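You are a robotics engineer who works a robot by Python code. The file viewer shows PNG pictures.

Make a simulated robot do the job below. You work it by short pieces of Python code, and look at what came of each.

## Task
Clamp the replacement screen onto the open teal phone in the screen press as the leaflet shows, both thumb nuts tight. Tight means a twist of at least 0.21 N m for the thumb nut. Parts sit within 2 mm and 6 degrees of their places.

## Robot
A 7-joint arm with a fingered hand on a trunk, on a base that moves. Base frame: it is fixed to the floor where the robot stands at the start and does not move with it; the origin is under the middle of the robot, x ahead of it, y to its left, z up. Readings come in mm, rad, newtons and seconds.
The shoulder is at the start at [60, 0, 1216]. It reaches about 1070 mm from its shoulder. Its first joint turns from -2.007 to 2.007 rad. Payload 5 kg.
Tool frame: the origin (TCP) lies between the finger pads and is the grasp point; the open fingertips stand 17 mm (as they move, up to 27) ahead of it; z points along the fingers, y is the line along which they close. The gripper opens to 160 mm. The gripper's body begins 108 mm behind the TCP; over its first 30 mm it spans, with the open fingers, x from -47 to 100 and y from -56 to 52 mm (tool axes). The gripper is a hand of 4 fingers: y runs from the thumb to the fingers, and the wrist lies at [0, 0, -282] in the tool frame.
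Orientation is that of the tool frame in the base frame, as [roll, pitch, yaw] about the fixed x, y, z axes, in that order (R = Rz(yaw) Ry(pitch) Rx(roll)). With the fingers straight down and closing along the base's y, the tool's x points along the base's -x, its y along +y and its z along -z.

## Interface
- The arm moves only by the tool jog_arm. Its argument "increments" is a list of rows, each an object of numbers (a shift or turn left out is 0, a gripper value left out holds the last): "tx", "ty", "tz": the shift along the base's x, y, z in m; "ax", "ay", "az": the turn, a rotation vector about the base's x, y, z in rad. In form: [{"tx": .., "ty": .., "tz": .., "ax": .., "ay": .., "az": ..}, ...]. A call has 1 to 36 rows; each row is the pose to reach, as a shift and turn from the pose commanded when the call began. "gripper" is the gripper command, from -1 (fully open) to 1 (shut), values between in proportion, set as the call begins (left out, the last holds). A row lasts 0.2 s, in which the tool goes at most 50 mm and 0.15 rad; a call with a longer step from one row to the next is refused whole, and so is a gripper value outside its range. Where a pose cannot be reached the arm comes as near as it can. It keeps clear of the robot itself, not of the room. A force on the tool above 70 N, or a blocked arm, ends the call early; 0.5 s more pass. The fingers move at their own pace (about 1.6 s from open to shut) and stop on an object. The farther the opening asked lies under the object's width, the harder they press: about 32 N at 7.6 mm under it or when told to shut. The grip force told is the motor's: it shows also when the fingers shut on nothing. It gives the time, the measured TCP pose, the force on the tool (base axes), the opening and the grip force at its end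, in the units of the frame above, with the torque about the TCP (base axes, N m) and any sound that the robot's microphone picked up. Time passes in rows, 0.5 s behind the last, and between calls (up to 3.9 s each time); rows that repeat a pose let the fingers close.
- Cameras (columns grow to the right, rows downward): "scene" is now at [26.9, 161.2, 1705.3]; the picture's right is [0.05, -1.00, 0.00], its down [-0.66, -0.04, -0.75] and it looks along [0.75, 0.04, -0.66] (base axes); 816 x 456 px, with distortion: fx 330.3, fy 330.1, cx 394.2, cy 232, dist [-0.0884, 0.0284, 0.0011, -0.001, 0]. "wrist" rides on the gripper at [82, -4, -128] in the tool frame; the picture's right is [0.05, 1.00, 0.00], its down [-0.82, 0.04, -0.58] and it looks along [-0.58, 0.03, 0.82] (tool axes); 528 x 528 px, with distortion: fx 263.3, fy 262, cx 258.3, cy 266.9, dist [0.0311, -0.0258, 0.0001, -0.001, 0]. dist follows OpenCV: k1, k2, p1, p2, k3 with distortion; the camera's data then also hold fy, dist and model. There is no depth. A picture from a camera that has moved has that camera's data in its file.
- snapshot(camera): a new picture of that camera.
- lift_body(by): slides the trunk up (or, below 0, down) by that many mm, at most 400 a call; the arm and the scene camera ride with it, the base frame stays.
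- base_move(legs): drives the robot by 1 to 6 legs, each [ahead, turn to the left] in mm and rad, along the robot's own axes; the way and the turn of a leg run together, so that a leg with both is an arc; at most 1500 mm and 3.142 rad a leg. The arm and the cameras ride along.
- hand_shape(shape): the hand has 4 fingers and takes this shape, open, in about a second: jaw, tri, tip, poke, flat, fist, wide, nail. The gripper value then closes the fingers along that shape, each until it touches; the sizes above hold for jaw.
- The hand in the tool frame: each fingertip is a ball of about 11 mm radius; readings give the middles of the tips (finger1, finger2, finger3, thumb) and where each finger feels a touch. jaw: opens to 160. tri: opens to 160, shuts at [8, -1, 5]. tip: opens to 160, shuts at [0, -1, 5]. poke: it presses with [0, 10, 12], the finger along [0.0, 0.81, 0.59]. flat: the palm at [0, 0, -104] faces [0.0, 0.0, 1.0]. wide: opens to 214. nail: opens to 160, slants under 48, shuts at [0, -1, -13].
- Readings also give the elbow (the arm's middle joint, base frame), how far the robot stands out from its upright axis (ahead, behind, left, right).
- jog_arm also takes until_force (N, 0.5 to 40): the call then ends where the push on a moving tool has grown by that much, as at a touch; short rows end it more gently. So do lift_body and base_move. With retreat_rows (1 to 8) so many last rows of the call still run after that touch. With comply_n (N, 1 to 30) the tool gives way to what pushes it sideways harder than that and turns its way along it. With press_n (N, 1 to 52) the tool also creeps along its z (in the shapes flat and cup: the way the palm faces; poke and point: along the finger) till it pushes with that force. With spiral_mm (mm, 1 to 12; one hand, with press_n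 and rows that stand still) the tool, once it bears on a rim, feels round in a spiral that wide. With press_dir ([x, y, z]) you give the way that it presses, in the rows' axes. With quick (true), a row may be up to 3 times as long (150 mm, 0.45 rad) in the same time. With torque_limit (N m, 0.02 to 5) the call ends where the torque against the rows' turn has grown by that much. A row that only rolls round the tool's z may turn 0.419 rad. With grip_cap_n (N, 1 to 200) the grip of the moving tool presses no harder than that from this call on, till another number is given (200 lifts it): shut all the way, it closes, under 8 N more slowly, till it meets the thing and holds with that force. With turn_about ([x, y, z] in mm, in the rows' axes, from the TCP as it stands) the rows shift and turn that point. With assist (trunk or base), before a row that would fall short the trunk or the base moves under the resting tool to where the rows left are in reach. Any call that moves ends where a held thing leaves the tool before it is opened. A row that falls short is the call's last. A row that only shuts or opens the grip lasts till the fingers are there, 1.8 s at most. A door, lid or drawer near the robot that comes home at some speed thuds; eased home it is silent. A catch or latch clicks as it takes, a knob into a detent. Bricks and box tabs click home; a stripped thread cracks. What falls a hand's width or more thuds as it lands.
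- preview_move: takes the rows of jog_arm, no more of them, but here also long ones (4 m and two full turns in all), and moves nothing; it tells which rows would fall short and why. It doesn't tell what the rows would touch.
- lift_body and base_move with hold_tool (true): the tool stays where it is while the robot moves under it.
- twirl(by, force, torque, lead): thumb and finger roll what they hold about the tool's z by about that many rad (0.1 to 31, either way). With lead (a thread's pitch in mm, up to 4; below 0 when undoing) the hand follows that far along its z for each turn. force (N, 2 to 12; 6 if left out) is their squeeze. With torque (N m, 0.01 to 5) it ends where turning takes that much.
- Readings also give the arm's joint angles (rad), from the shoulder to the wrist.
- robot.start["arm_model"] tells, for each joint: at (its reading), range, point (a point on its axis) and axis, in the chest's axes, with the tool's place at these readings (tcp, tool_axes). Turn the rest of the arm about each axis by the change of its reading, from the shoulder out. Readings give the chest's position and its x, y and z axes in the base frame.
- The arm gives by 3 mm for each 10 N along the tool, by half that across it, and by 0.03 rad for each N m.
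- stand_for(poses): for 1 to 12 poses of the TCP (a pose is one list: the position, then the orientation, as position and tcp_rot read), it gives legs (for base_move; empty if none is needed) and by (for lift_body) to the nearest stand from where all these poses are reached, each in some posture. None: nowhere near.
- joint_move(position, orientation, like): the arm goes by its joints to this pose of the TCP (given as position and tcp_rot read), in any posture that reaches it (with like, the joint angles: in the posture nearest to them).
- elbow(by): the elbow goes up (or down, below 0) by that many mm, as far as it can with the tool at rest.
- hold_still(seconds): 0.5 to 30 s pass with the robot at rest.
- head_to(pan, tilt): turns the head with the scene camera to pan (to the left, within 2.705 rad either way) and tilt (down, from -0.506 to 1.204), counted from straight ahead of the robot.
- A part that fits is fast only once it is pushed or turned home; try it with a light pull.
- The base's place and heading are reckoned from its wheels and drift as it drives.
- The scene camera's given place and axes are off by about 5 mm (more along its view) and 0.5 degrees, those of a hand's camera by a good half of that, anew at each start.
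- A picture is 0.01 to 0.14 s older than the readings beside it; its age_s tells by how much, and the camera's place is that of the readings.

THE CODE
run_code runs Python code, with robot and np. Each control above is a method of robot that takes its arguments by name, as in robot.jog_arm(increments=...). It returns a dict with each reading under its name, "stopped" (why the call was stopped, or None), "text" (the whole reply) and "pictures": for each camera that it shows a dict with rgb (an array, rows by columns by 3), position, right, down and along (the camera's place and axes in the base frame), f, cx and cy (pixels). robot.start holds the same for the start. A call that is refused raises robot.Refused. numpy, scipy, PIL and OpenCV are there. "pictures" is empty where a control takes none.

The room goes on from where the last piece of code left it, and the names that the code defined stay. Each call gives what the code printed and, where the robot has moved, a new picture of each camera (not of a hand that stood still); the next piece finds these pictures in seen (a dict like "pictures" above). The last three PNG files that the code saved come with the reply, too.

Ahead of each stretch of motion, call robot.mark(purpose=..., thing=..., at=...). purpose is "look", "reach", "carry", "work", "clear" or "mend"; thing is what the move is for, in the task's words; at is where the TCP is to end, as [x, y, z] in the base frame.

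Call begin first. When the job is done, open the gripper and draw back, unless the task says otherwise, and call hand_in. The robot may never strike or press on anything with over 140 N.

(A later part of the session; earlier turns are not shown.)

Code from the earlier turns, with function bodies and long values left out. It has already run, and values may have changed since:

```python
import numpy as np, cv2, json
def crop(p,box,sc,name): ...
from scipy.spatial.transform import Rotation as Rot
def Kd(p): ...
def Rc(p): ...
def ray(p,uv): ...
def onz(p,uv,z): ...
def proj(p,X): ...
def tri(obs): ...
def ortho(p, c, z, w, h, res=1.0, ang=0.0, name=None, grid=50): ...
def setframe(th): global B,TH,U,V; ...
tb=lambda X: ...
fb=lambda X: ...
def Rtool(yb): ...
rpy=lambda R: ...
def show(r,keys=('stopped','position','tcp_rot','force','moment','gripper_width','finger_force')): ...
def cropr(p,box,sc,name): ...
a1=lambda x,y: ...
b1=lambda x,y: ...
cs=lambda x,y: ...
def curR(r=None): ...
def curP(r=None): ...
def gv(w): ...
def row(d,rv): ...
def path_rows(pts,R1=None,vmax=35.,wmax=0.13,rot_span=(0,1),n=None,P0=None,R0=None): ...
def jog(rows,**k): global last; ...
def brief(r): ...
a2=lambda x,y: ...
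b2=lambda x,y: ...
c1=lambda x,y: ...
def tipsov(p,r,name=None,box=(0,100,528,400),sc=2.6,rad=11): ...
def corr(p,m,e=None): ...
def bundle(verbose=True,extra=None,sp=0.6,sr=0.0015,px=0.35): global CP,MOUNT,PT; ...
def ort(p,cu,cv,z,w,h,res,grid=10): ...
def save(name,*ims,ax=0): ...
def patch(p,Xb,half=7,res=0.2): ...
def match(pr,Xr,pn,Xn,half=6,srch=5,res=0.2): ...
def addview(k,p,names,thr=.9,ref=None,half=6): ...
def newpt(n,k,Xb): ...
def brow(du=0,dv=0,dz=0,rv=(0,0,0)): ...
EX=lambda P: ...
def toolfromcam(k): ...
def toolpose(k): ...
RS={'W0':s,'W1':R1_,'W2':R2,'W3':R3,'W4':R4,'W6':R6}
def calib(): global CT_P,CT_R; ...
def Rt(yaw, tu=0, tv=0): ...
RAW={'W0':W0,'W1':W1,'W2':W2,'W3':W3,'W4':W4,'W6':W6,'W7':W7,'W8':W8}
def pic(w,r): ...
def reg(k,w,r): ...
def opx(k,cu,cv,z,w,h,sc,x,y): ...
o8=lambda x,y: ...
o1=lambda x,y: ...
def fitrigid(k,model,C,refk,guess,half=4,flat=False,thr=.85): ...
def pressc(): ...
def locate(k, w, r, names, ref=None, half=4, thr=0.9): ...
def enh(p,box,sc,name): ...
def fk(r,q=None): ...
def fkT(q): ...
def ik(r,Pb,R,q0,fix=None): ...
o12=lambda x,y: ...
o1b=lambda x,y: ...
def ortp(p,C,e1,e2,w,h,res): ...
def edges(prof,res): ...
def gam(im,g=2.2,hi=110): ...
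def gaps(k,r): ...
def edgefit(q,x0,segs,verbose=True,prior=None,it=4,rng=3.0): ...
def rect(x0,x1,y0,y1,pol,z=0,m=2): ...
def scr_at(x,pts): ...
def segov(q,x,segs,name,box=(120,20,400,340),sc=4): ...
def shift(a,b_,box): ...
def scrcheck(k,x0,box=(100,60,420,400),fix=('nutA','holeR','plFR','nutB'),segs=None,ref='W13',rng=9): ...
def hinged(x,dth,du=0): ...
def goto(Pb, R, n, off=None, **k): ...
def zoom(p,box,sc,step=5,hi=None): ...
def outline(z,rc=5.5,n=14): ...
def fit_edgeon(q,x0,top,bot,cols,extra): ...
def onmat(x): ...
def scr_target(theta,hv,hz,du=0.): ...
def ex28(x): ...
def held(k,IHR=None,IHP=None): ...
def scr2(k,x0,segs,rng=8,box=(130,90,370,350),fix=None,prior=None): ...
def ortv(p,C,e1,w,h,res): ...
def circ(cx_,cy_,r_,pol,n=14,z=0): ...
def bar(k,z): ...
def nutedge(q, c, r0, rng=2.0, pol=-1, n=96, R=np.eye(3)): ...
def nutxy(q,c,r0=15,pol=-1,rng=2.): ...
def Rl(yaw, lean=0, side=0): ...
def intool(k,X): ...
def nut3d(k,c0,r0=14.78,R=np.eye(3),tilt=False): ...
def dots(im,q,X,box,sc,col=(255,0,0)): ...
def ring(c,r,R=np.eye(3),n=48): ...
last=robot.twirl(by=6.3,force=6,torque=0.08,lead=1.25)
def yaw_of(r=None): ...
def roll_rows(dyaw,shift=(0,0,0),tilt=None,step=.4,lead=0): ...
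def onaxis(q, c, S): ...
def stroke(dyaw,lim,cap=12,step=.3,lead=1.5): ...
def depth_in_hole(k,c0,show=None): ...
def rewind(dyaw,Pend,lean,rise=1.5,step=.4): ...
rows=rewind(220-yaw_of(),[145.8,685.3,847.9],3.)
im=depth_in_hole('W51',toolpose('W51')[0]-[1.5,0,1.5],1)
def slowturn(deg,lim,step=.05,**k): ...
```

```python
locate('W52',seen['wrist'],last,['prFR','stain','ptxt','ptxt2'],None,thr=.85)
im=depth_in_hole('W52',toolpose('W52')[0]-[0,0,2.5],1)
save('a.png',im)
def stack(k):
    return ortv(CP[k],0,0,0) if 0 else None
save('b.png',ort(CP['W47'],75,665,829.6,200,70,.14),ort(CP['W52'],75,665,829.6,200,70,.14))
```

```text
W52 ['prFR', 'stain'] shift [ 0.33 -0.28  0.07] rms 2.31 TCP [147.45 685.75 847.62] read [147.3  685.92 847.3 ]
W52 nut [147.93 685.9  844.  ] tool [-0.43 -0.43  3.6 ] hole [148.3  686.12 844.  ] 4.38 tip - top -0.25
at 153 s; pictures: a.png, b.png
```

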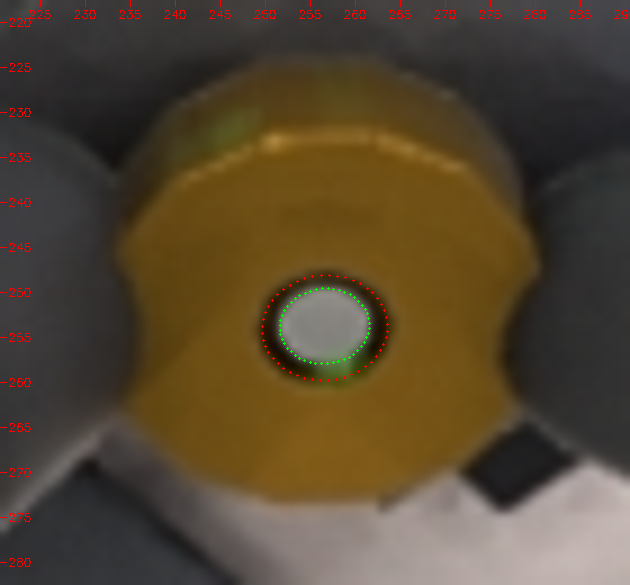

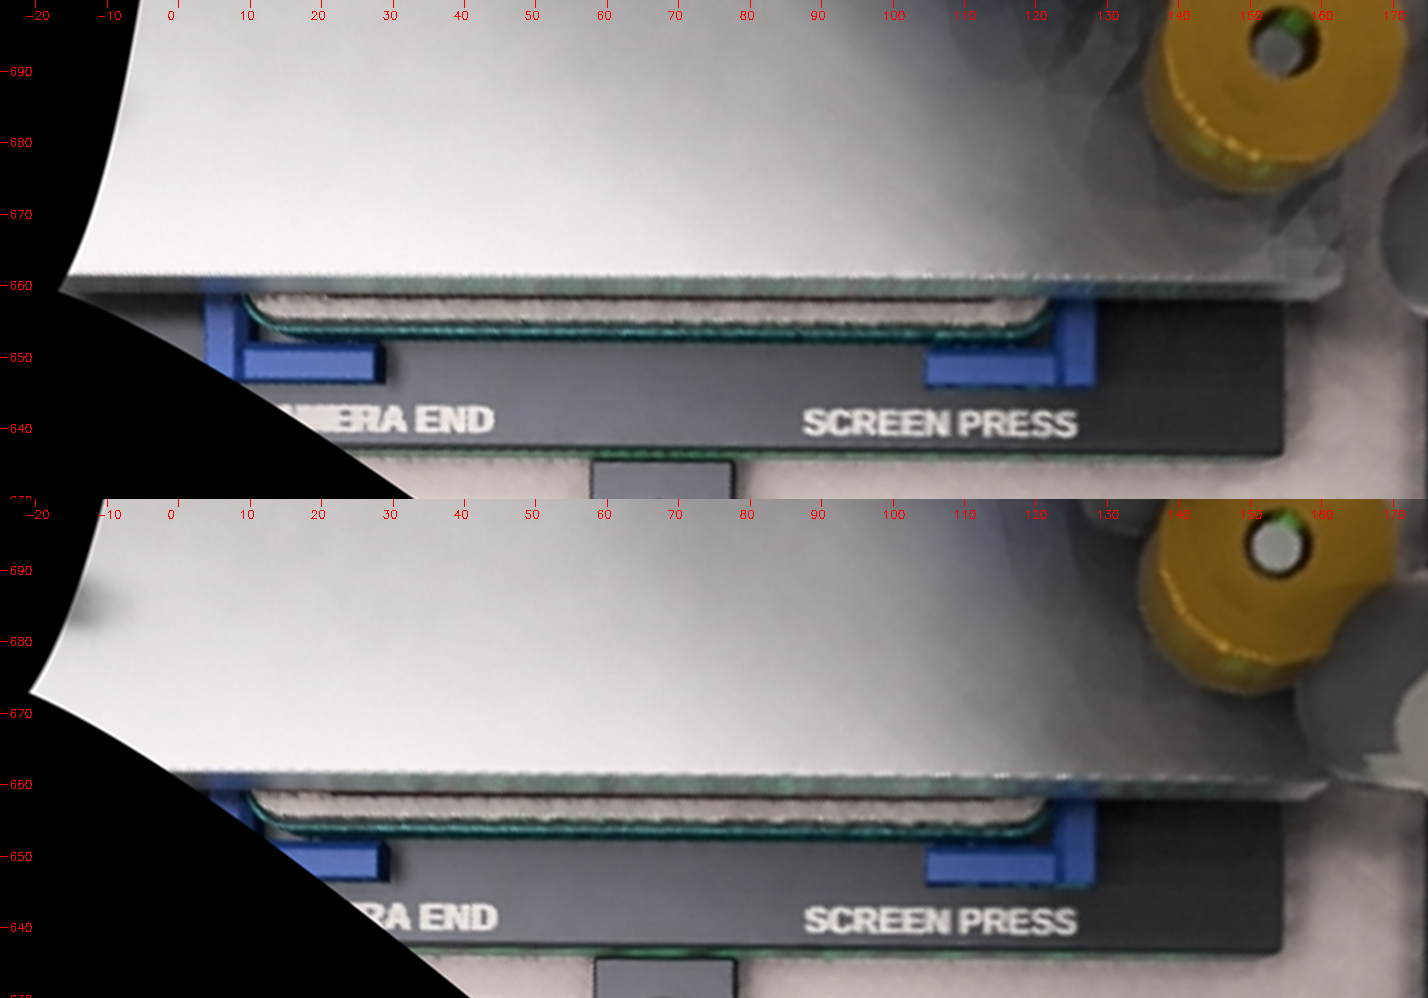

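```python
def width_at(k,z,us,va,vb,pa,pb):
    q=CP[k];G=cv2.cvtColor(q['rgb'],cv2.COLOR_RGB2GRAY).astype('f4');out=[]
    for u_ in us:
        e=[]
        for v0,pol in ((va,pa),(vb,pb)):
            tt=np.arange(-2,2.01,.04);pr=0
            for du in (-2,-1,0,1,2):
                uv=proj(q,fb(np.c_[np.full(len(tt),u_+du),v0+tt,np.full(len(tt),z)])).astype('f4')
                pr=pr+cv2.remap(G,uv[None,:,0],uv[None,:,1],cv2.INTER_CUBIC)[0]
            g=cv2.GaussianBlur((np.gradient(pr)*pol)[None],(0,0),5,sigmaY=.01)[0];e.append(v0+tt[g.argmax()])
        out.append(e)
    return np.array(out)
for k,us in (('W47',[35,45,55,65,75,85]),('W52',[35,45,55,65,75]),('W46',[-25,-15,35,45,55,65,75]),('W44',[30,40,50,60]),('W38',[-28,-15,-5,20])):
    e=width_at(k,829.6,us,660.8,710.8,1,-1);H=CP[k]['position'][2]-829.6
    print(k,e.round(1).tolist(),'w',np.diff(e).ravel().round(2),'z',(829.6+H*(1-50/np.median(np.diff(e)))).round(1))
for k in ('W34','W27','W12','W3'):
    try:
        e=width_at(k,824,[240,260,280,300,320,340],722.2,772.2,1,-1);print(k,np.diff(e).ravel().round(2))
    except Exception as ex: print(k,ex)
```

```text
W47 [[661.3, 711.2], [661.2, 711.1], [661.3, 711.0], [661.3, 711.0], [661.2, 711.1], [661.2, 711.0]] w [49.88 49.88 49.76 49.72 49.88 49.8 ] z 829.1
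W52 [[661.6, 711.3], [658.8, 711.2], [661.4, 711.0], [661.4, 710.8], [661.4, 711.0]] w [49.72 52.36 49.6  49.4  49.68] z 828.6
W46 [[661.6, 708.8], [661.7, 708.8], [658.8, 711.1], [660.4, 710.6], [658.8, 710.5], [660.3, 710.6], [660.3, 710.3]] w [47.16 47.12 52.32 50.2  51.68 50.24 50.  ] z 830.2
W44 [[660.6, 708.8], [660.5, 712.4], [661.7, 710.6], [660.3, 710.4]] w [48.2  51.96 48.92 50.08] z 827.9
W38 [[661.8, 711.0], [661.8, 711.0], [661.6, 710.9], [659.9, 711.6]] w [49.24 49.24 49.24 51.64] z 827.4
W34 [49.2  49.36 49.68 49.84 50.16 50.04]
W27 [49.16 48.96 50.   50.84 50.   50.  ]
W12 [50.   50.   47.92 47.96 48.   48.08]
W3 [52.12 52.   50.   50.2  50.   51.24]
at 153 s; pictures: none, as the robot has not moved
```

```python
jog([brow()],gripper=gv(40))
R0=curR();P0=tb(curP());Rend=Rl(230,0)
rows=path_rows([[145.8,685.0,849.6]],Rend,n=14)
# rise first, so the tips clear the bar while the hand turns
rows=[dict(r_,tz=(849.6-P0[2])/1e3) for r_ in rows]
jog(rows)
```

```text
t 154.5 stop None | pos [147.38 686.11 847.2 ] yaw 136.25 tilt(u,v) -2.42 2.16 | F [0.32 0.52 0.5 ] M [-0.    0.02 -0.01] | w 40.6 f 0.1
    {'mean force': [-0.18, -0.25, 0.48], 'fingertips': [[29.8, 122.4, -13.2], [-0.7, 31.1, 5.9], [-29.8, 124.5, -14.0], [0.0, -33.8, 4.1]], 'joint angles': [0.426, 0.675, 0.141, 2.18, -0.218, 0.311, -1.056], "joints allow a turn about the tool's z of": [5.585, -2.618]}
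t 157.7 stop None | pos [145.85 684.25 848.2 ] yaw -129.77 tilt(u,v) -0.35 0.03 | F [-0.52 -0.22  0.5 ] M [-0.01  0.    0.01] | w 40.5 f 0.0
    {'fingertips': [[30.6, 125.5, -15.0], [-0.7, 31.1, 5.9], [-30.2, 125.4, -15.0], [0.0, -33.8, 4.1]], 'joint angles': [0.641, 0.719, 0.417, 2.166, -0.859, 0.463, -2.173], "joints allow a turn about the tool's z of": [6.283, -1.047]}
at 158 s; pictures: scene, wrist
```

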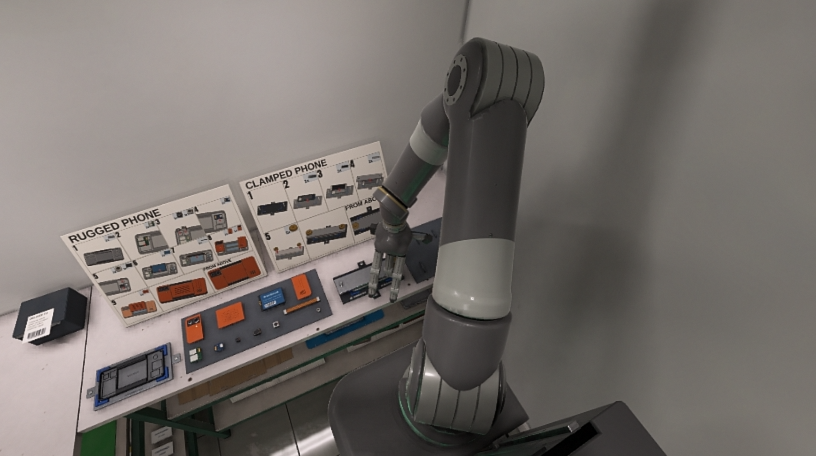

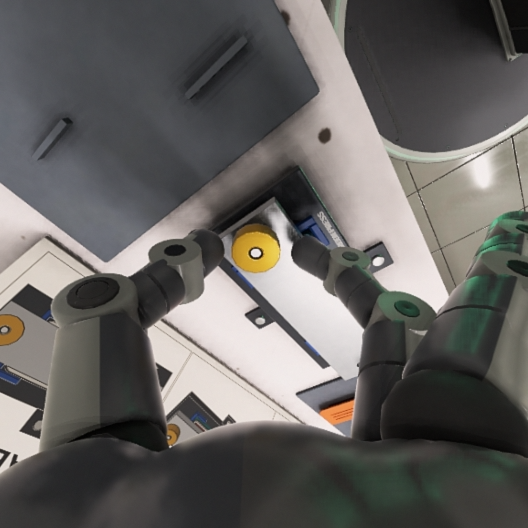

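```python
jog([brow(0,0,.7)],gripper=gv(10),grip_cap_n=16)
stroke(300,.10,cap=16,step=.2,lead=0)
```

```text
t 159.7 stop None | pos [145.87 684.56 848.5 ] yaw -129.89 tilt(u,v) -0.35 0.03 | F [ 0.48 -0.41 -2.  ] M [-0.01  0.03  0.04] | w 24.5 f 16.2
    {'fingertips': [[29.7, 99.2, 3.5], [-0.8, 21.9, 6.1], [-29.6, 97.3, 3.4], [-0.3, -25.0, 3.8]], 'touch': [None, [-0.6, 13.0, 6.1], None, [1.5, -14.7, 4.3]], 'joint angles': [0.642, 0.719, 0.419, 2.164, -0.857, 0.464, -2.175], "joints allow a turn about the tool's z of": [6.283, -1.047]}
t 166.0 stop None | pos [146.49 685.28 849.6 ] yaw -69.96 tilt(u,v) 0.00 0.16 | F [ 4.48  0.64 -0.4 ] M [-0.04 -0.03  0.  ] | w 23.2 f 16.2
    {'fingertips': [[29.7, 99.2, 3.5], [0.0, 21.7, 6.3], [-29.9, 94.4, 3.4], [0.0, -23.7, 4.5]], 'touch': [None, [-0.3, 14.1, 6.0], None, [1.5, -14.3, 3.8]], 'joint angles': [-0.353, 0.822, -0.689, 2.168, 0.927, 0.642, 1.456], "joints allow a turn about the tool's z of": [1.92, -6.283]}
at 166 s; pictures: scene, wrist
```

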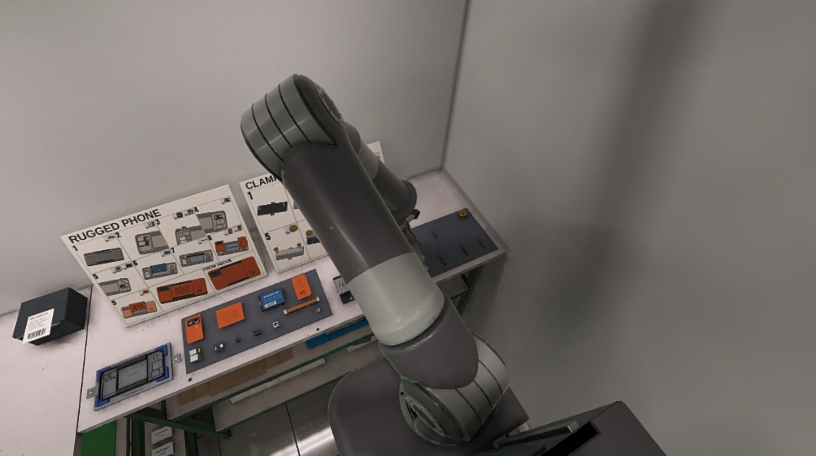

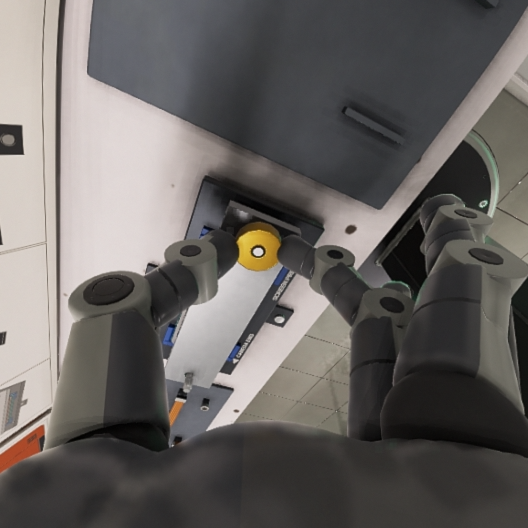

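```python
locate('W54',seen['wrist'],last,['prFR','prBR','stain','arrow','prFL','matBL','matFL'],None,thr=.85)
im=depth_in_hole('W54',toolpose('W54')[0]-[0,0,4],1)
q=CP['W54']
def farend(k):
    q=CP[k];uv=proj(q,fb(PT['studL']-[0,0,10]))[0].astype(int);box=(uv[0]-35,uv[1]-35,uv[0]+35,uv[1]+30);im=zoom(q,box,9)
    dots(im,q,ring(PT['studL'],3),box,9,(0,255,0));dots(im,q,ring(PT['studL']*[1,1,0]+[0,0,829.5],5),box,9);return im
save('a.png',im,farend('W54'),farend('W46'),ax=1)
save('b.png',zoom(q,(185,165,345,285),7,10))
```

```text
W54 ['prFR', 'prBR', 'stain', 'arrow', 'prFL', 'matBL', 'matFL'] shift [-0.07 -0.84  0.3 ] rms 1.35 TCP [145.9  684.16 850.24] read [146.49 685.28 849.6 ]
W54 nut [143.28 682.87 839.65] tool [-2.91  0.34 10.59] hole [143.   682.93 839.65] 4.66 tip - top 0.65
at 166 s; pictures: a.png, b.png
```

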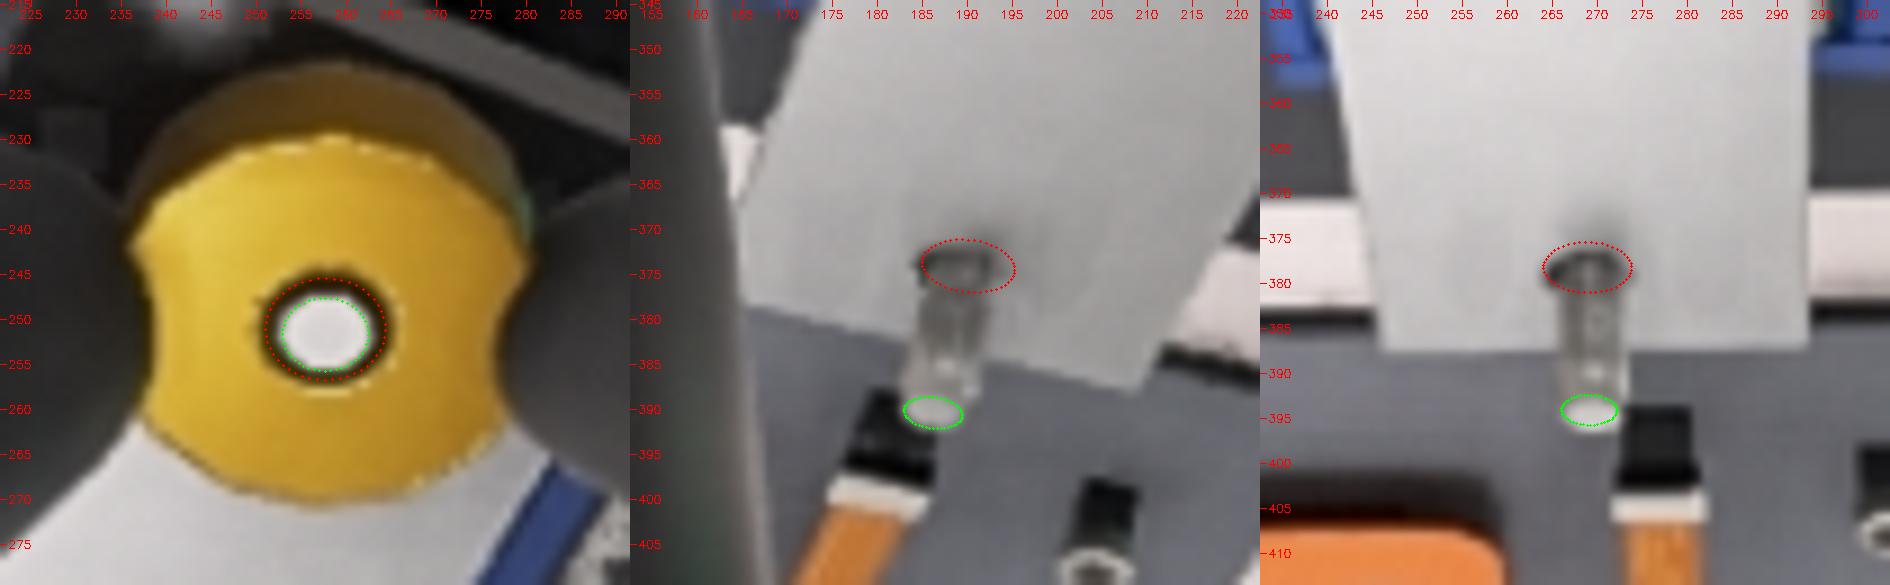

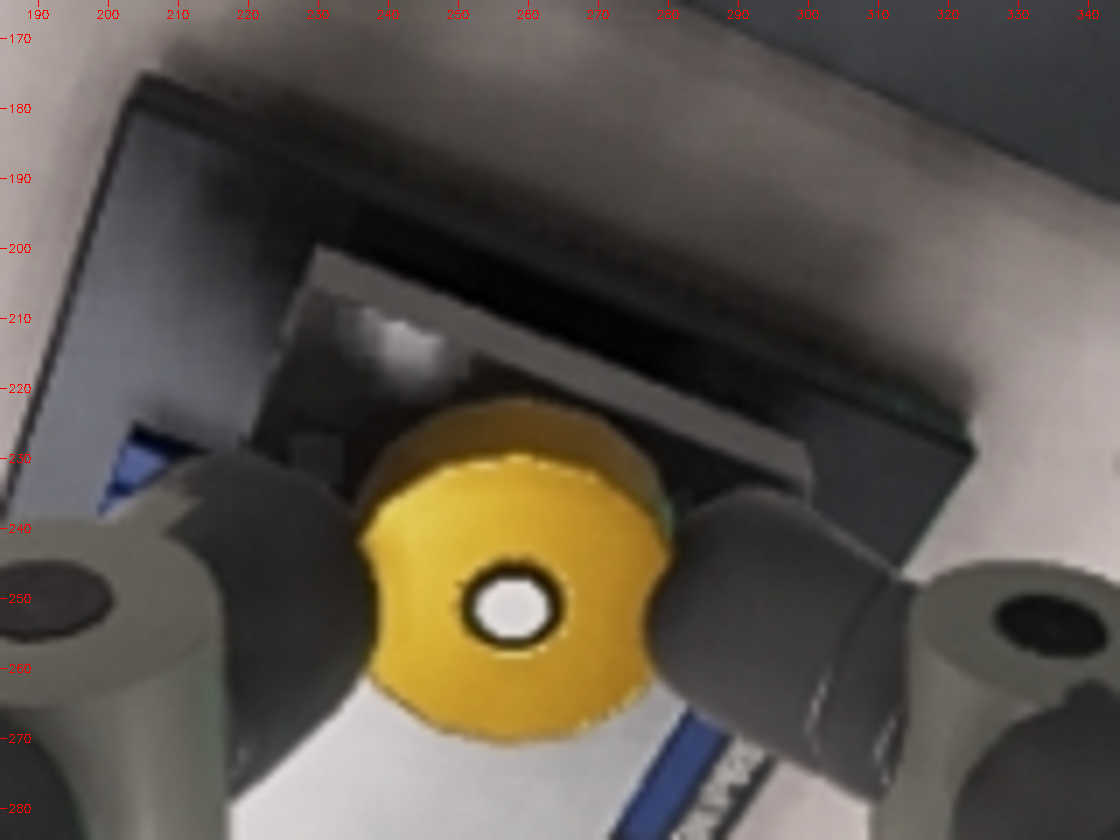

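```python
jog([brow()],gripper=gv(40))
rows=rewind(226-yaw_of(),[145.6,684.9,848.9],0.,rise=.7)
jog(rows)
```

```text
t 169.1 stop None | pos [146.52 685.6  847.7 ] yaw -69.96 tilt(u,v) 0.00 0.16 | F [0.22 0.02 0.1 ] M [-0.01 -0.02  0.01] | w 40.0 f 0.0
    {'mean force': [0.02, -0.39, 0.12], 'fingertips': [[29.4, 124.6, -15.0], [0.7, 30.4, 5.7], [-29.9, 124.5, -13.3], [-0.6, -33.1, 3.8]], 'joint angles': [-0.347, 0.827, -0.684, 2.164, 0.93, 0.641, 1.452], "joints allow a turn about the tool's z of": [1.92, -6.283]}
t 172.8 stop None | pos [144.5  684.37 851.8 ] yaw -133.96 tilt(u,v) -0.06 0.27 | F [-0.78 -0.33  0.4 ] M [-0.01  0.01  0.03] | w 39.8 f 0.1
    {'fingertips': [[29.4, 124.6, -15.0], [0.7, 30.4, 5.7], [-29.9, 124.5, -13.3], [-0.6, -33.1, 3.8]], 'joint angles': [0.63, 0.712, 0.408, 2.171, -0.86, 0.452, -2.086], "joints allow a turn about the tool's z of": [6.283, -1.047]}
at 173 s; pictures: scene, wrist
```

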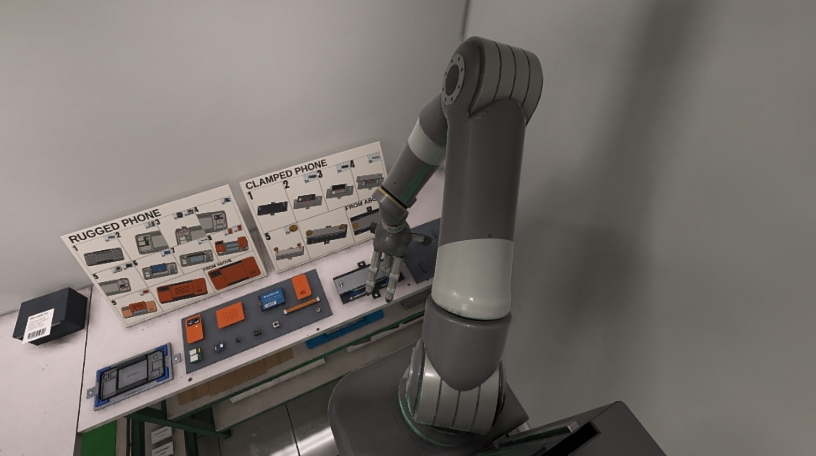

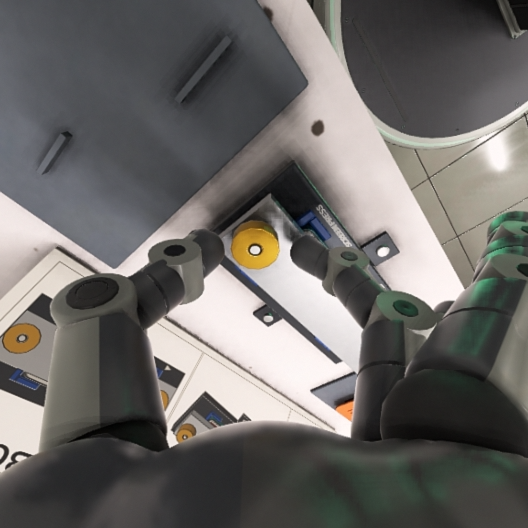

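```python
locate('W55',seen['wrist'],last,['prFR','prBR','stain','ptxt','matFL'],None,thr=.85)
jog([brow(1.2,-.2,-2.1),brow(1.2,-.2,-2.1)],gripper=gv(10),grip_cap_n=22)
stroke(280,.11,cap=22,step=.15,lead=0)
```

```text
W55 ['prFR', 'prBR', 'stain', 'matFL'] shift [-0.16 -0.2  -0.42] rms 1.51 TCP [143.73 683.6  851.28] read [144.5  684.37 851.8 ]
t 173.7 stop None | pos [145.47 684.62 849.5 ] yaw -133.96 tilt(u,v) -0.14 0.35 | F [-0.34  1.54  0.  ] M [0.   0.01 0.05] | w 27.3 f 21.9
    {'fingertips': [[30.4, 122.1, -12.0], [0.2, 22.0, 5.2], [-29.9, 119.9, -11.7], [0.6, -26.0, 3.8]], 'touch': [None, [0.0, 14.0, 5.0], None, [0.8, -16.2, 4.0]], 'joint angles': [0.627, 0.717, 0.405, 2.171, -0.862, 0.447, -2.082], "joints allow a turn about the tool's z of": [6.283, -1.047]}
t 181.7 stop None | pos [145.56 682.75 848.8 ] yaw -53.68 tilt(u,v) 0.03 0.35 | F [ 0.39 -0.38  0.3 ] M [-0.01 -0.03  0.06] | w 26.4 f 22.3
    {'fingertips': [[30.2, 97.6, 3.9], [-0.2, 20.9, 5.8], [-31.1, 108.0, -0.8], [0.0, -25.1, 3.5]], 'touch': [None, [2.1, 14.5, 5.6], None, [0.1, -15.1, 4.2]], 'joint angles': [-0.281, 0.785, -0.604, 2.173, 0.871, 0.571, 1.241], "joints allow a turn about the tool's z of": [2.094, -5.934]}
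at 182 s; pictures: scene, wrist
```

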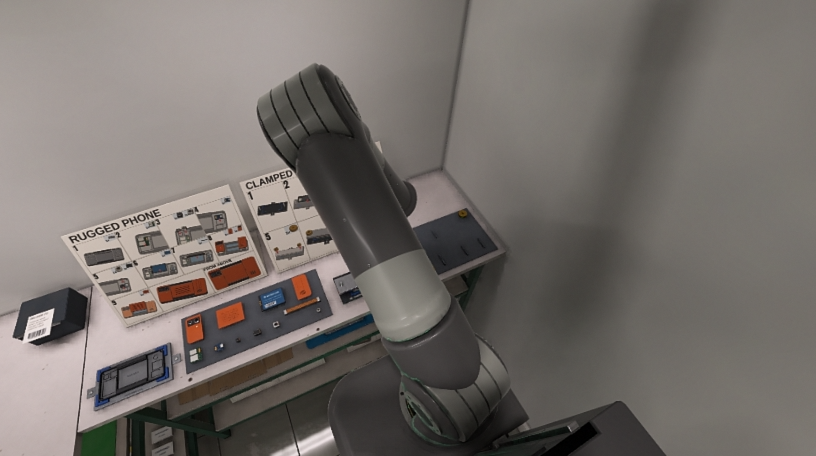

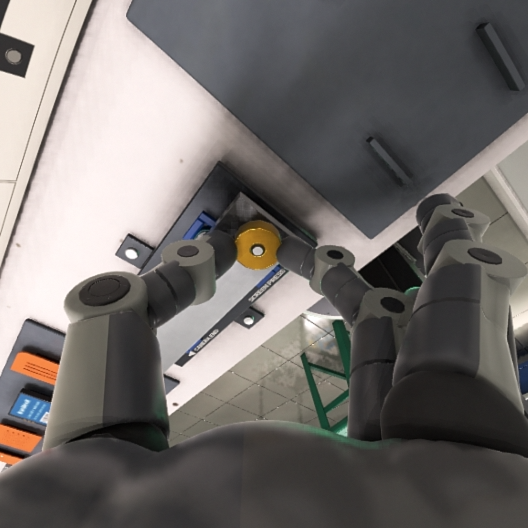

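```python
locate('W56',seen['wrist'],last,['prFR','prBR','stain','arrow','prFL','matBL','matFL'],None,thr=.85)
locate('W50',RAW['W50'],RS['W50'],['prFR','prBR','stain','arrow','prFL','matBL','matFL'],None,thr=.85)
im=depth_in_hole('W56',toolpose('W56')[0]-[0,0,4],1)
save('a.png',im)
save('b.png',ort(CP['W50'],60,665,809.7,240,100,.17),ort(CP['W56'],60,665,809.7,240,100,.17))
save('c.png',ort(CP['W50'],140,690,809.7,80,110,.12),ort(CP['W56'],140,690,809.7,80,110,.12),ax=1)
```

```text
W56 ['prBR', 'arrow', 'prFL', 'matBL', 'matFL'] shift [-0.23  0.1   0.16] rms 1.11 TCP [145.13 682.85 849.15] read [145.56 682.75 848.8 ]
W50 ['prBR', 'prFL', 'matFL'] shift [-0.32 -0.07  0.02] rms 0.62 TCP [144.88 684.1  848.75] read [144.39 684.64 848.5 ]
W56 nut [144.37 682.54 840.01] tool [-0.83 -0.17  9.14] hole [144.13 682.46 840.01] 4.61 tip - top 1.25
at 182 s; pictures: a.png, b.png, c.png
```

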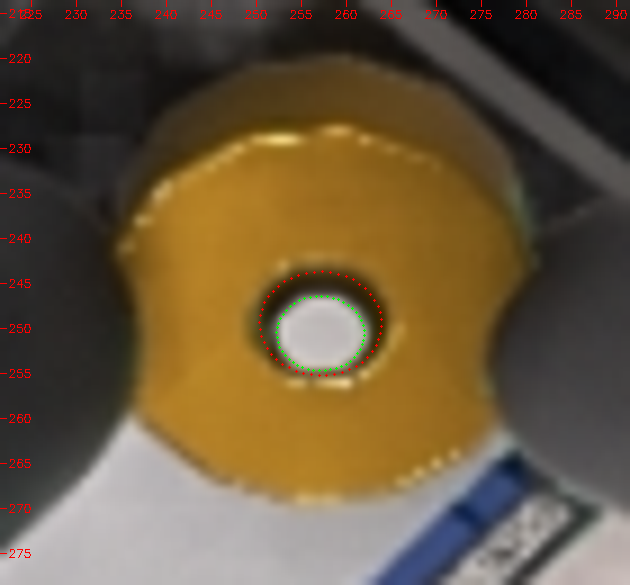

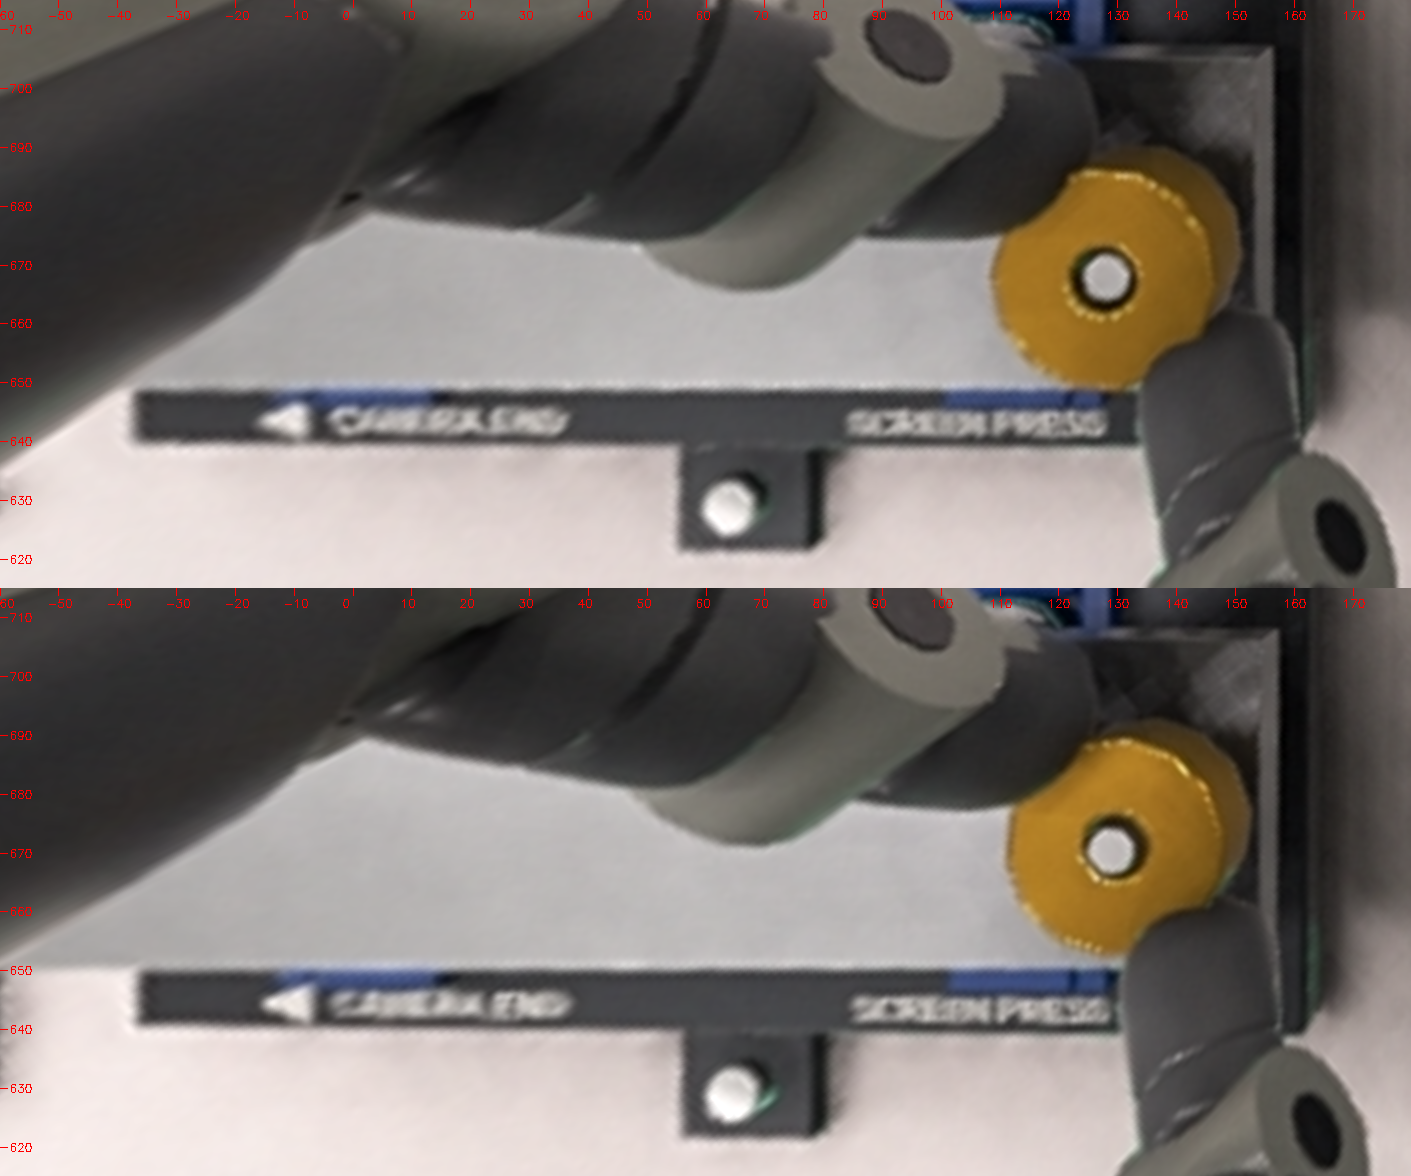

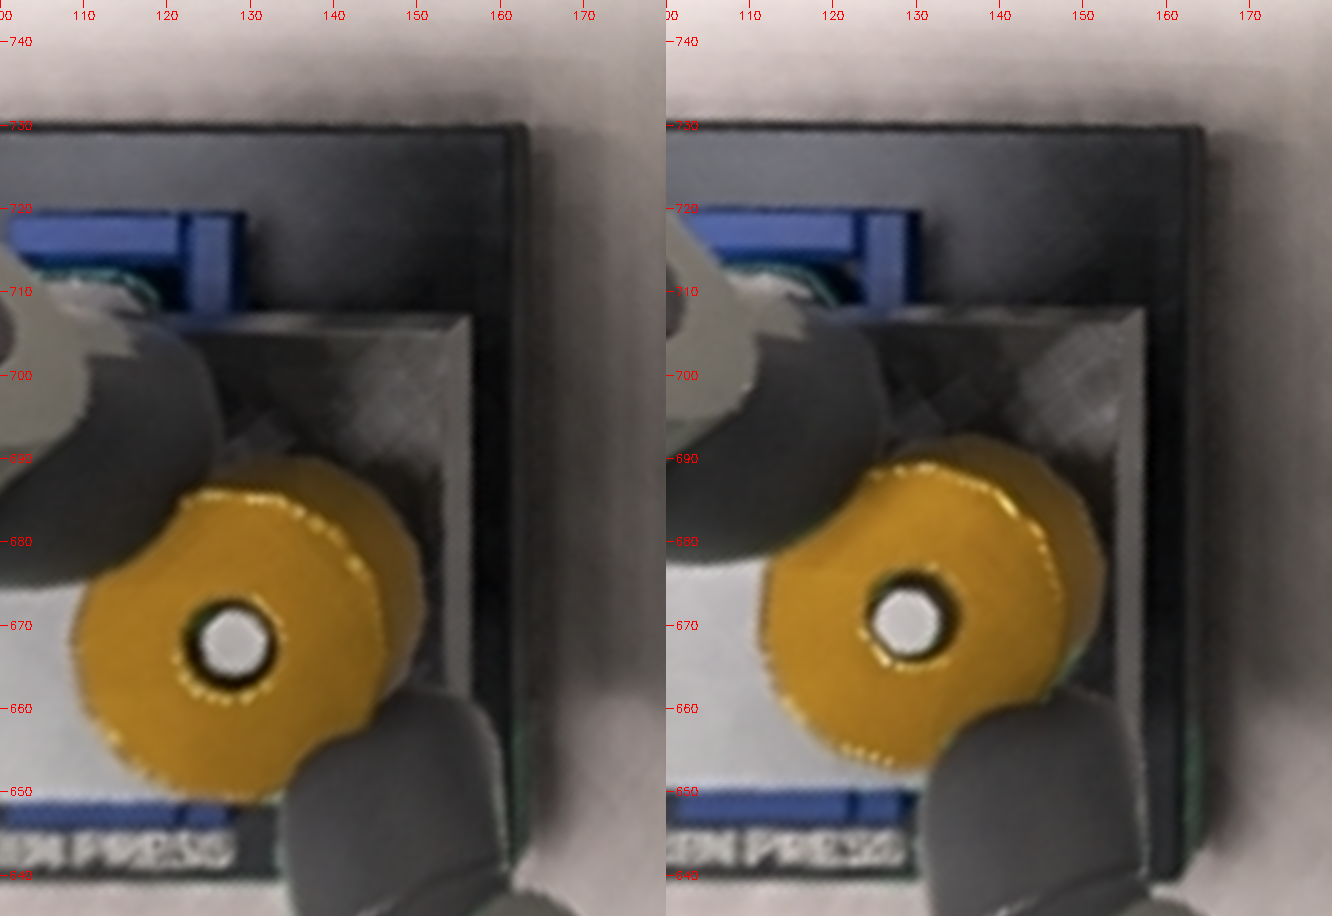

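```python
slowturn(75,.2,.06,grip_cap_n=28,gripper=gv(10))
```

```text
t 186.3 stop None | pos [145.18 685.5  849.4 ] yaw -128.68 tilt(u,v) 0.44 0.28 | F [-1.66  1.22 -0.4 ] M [ 0.01 -0.03  0.01] | w 24.7 f 27.7
    {'fingertips': [[30.1, 93.7, 3.7], [0.5, 19.5, 6.2], [-31.1, 108.0, -0.8], [-0.7, -23.9, 3.4]], 'touch': [None, [1.1, 13.0, 6.0], None, [-0.8, -14.1, 5.0]], 'joint angles': [-0.525, 0.951, -0.888, 2.171, 1.068, 0.827, 2.323], "joints allow a turn about the tool's z of": [0.873, -6.283]}
at 186 s; pictures: scene, wrist
```

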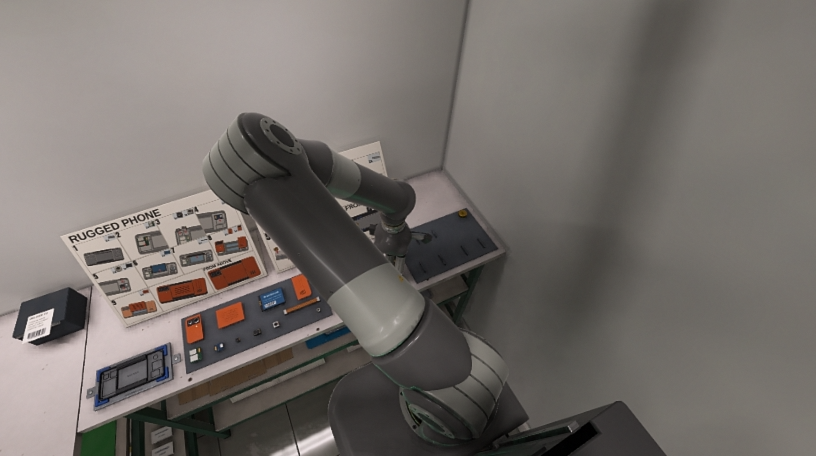

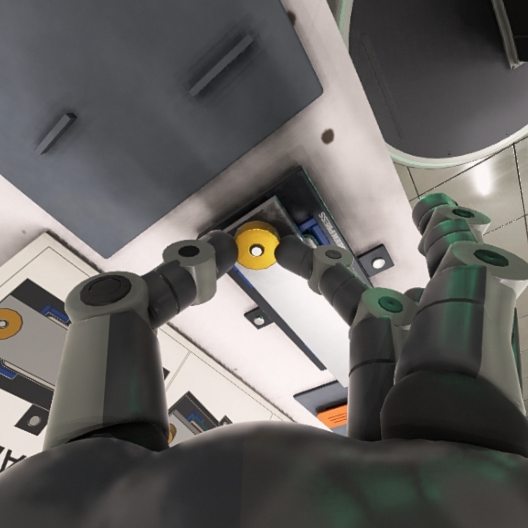

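```python
locate('W57',seen['wrist'],last,['prFR','prBR','stain','prBL','matFL'],None,thr=.85)
im=depth_in_hole('W57',toolpose('W57')[0]-[0,0,4],1)
save('a.png',im)
save('b.png',ort(CP['W55'],45,710,809.7,260,90,.18),ort(CP['W57'],45,710,809.7,260,90,.18))
save('c.png',zoom(CP['W55'],(290,320,375,410),7,10),zoom(CP['W57'],(290,320,375,410),7,10),ax=1)
```

```text
W57 ['prFR', 'stain', 'prBL', 'matFL'] shift [ 0.32 -0.89  0.19] rms 0.24 TCP [145.14 684.4  849.93] read [145.18 685.5  849.4 ]
W57 nut [143.9  686.43 838.61] tool [-2.28 -0.7  11.32] hole [143.55 686.73 838.61] 4.72 tip - top 1.55
at 186 s; pictures: a.png, b.png, c.png
```

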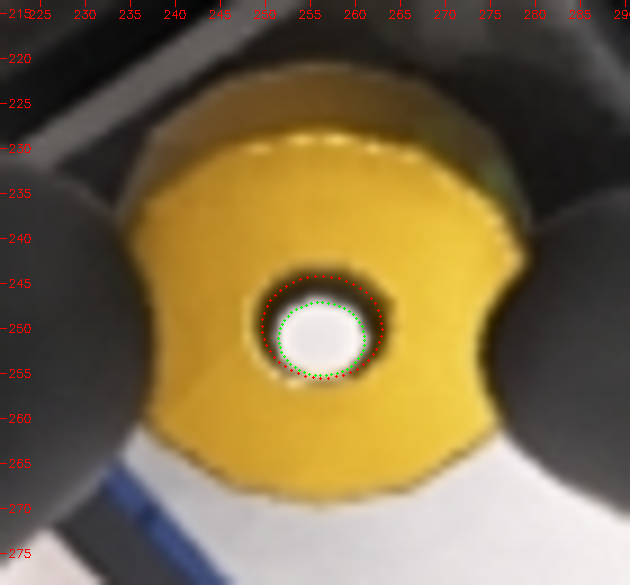

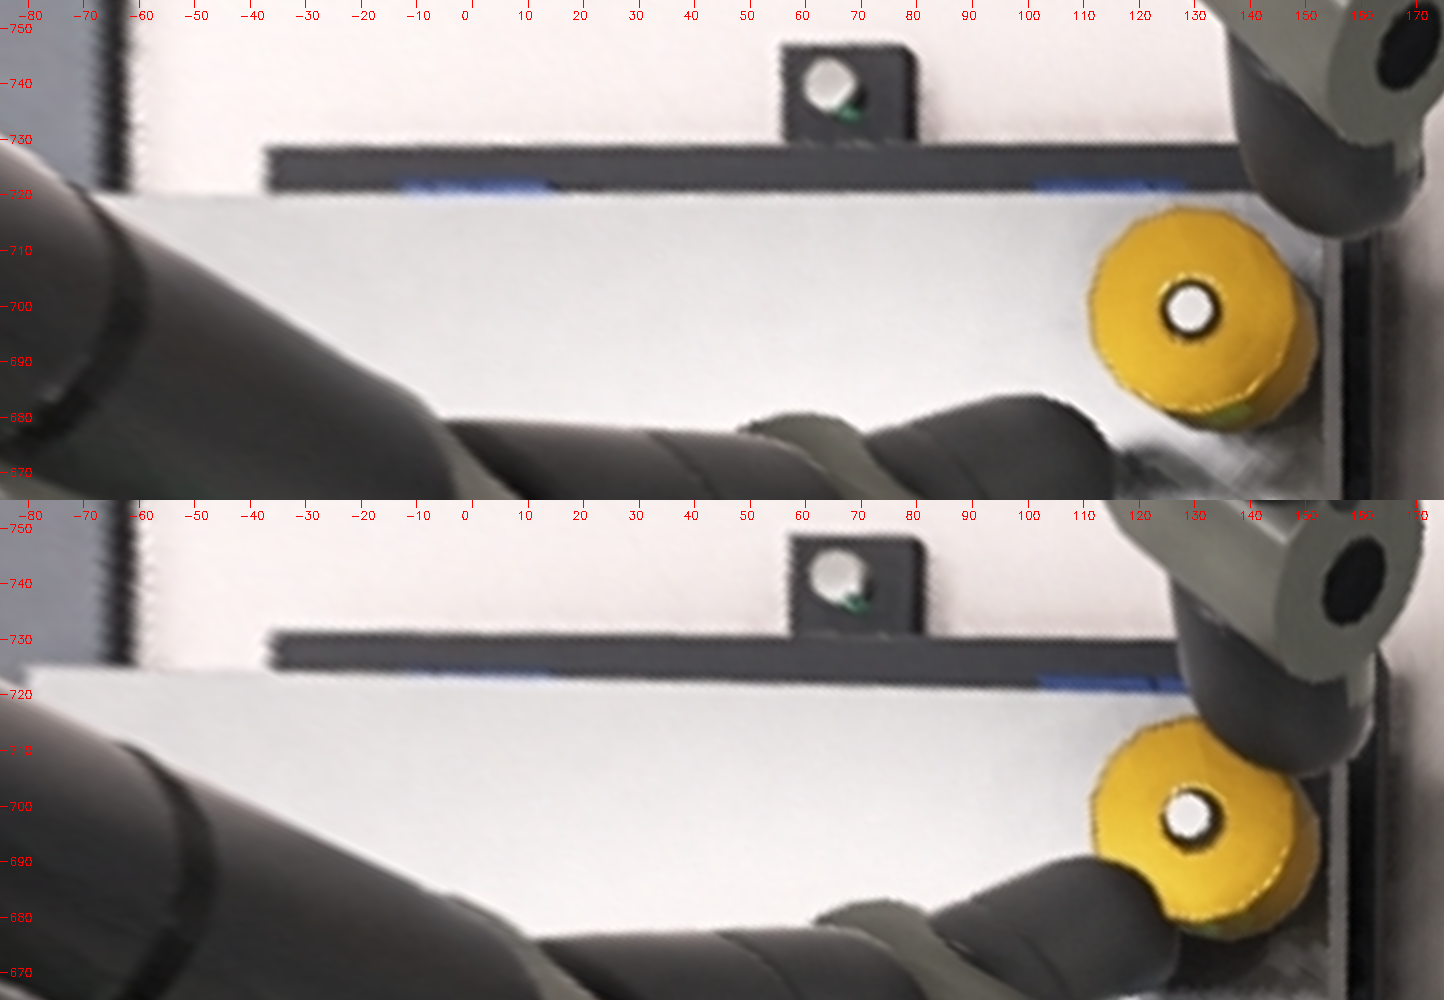

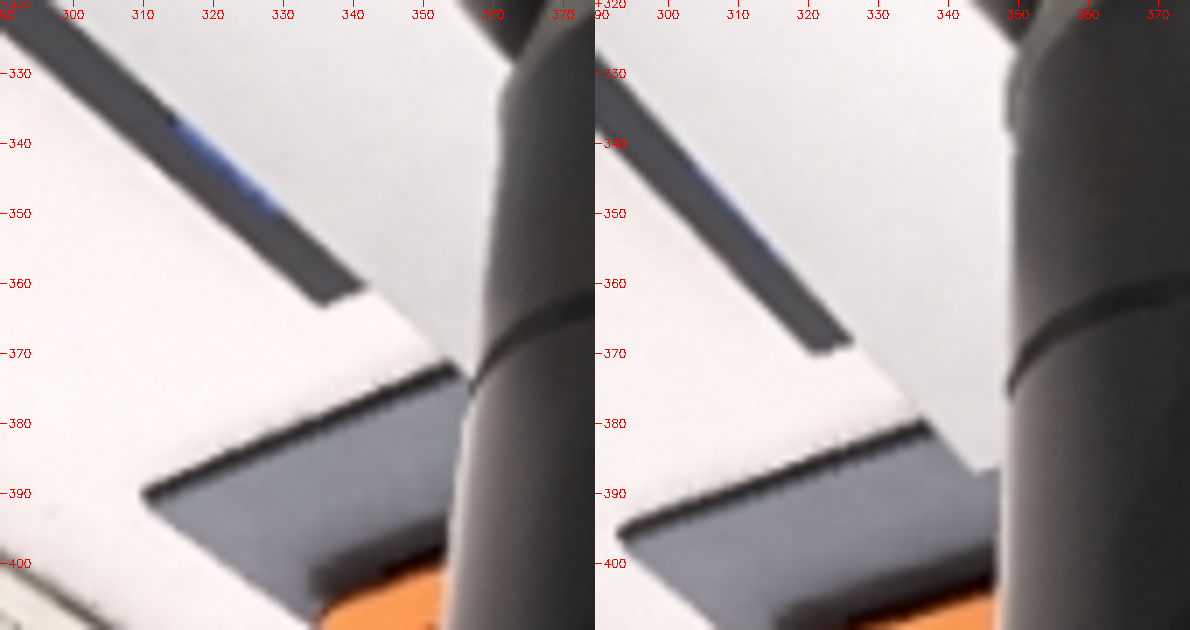

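```python
robot.mark(purpose='mend',thing='thumb nut',at=list(map(float,curP())))
z=curR()[:,2];A=np.radians(345);ang=[.06,.19];n=int(np.ceil((A-.29)/.3));ang+=list(.19+(A-.29)*np.arange(1,n+1)/n)+[A]
rows=[row(-z*.6*a/A,-z*a) for a in ang]
print(robot.preview_move(increments=rows)['text'][:200])
jog(rows,grip_cap_n=18,gripper=gv(10))
```

```text
every row is in reach
fingertips at the last pose, as now bent (base frame): [[592.0, 150.0, 846.0], [670.0, 137.0, 844.0], [611.0, 209.0, 850.0], [708.0, 114.0, 847.0]]
t 191.3 stop None | pos [145.89 685.64 851.6 ] yaw -143.64 tilt(u,v) 0.75 0.48 | F [1.76 1.65 2.1 ] M [ 0.04 -0.07 -0.04] | w 23.5 f 17.8
    {'fingertips': [[30.1, 93.7, 3.7], [0.0, 21.2, 5.5], [-31.1, 108.0, -0.8], [-0.7, -23.9, 3.4]], 'touch': [None, [1.3, 12.8, 6.1], None, [-1.5, -15.0, 5.9]], 'joint angles': [0.585, 0.7, 0.365, 2.175, -0.822, 0.435, -1.934], "joints allow a turn about the tool's z of": [6.283, -1.222]}
at 191 s; pictures: scene, wrist
```

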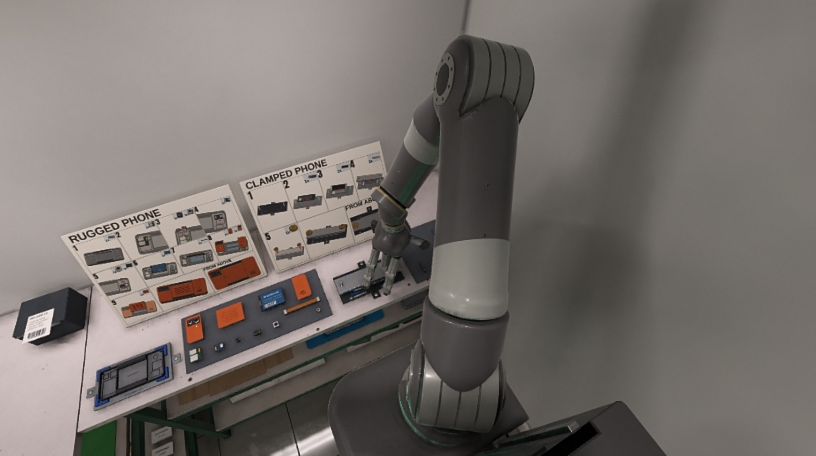

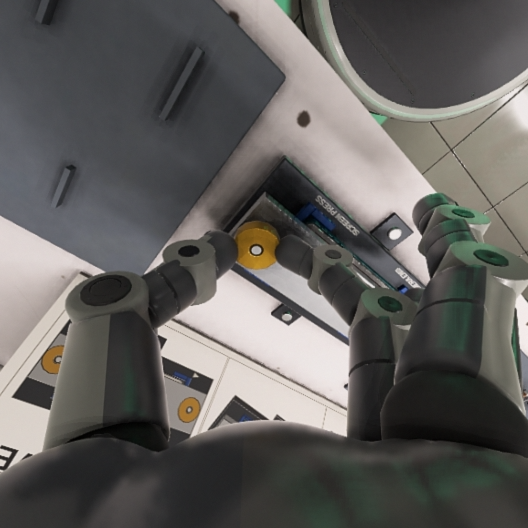

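```python
locate('W58',seen['wrist'],last,['prFR','prBR','stain','ptxt','matFL'],None,thr=.85)
im=depth_in_hole('W58',toolpose('W58')[0]-[0,0,5],1)
save('a.png',im)
save('b.png',ort(CP['W51'],75,690,809.7,220,120,.18),ort(CP['W58'],75,690,809.7,220,120,.18))
```

```text
W58 ['prFR', 'stain', 'ptxt', 'matFL'] shift [-0.36 -0.74 -0.47] rms 0.18 TCP [145.2  684.54 851.36] read [145.89 685.64 851.6 ]
W58 nut [145.85 686.04 842.18] tool [-0.83 -1.27  9.2 ] hole [145.38 686.16 842.18] 4.4 tip - top 0.35
at 191 s; pictures: a.png, b.png
```

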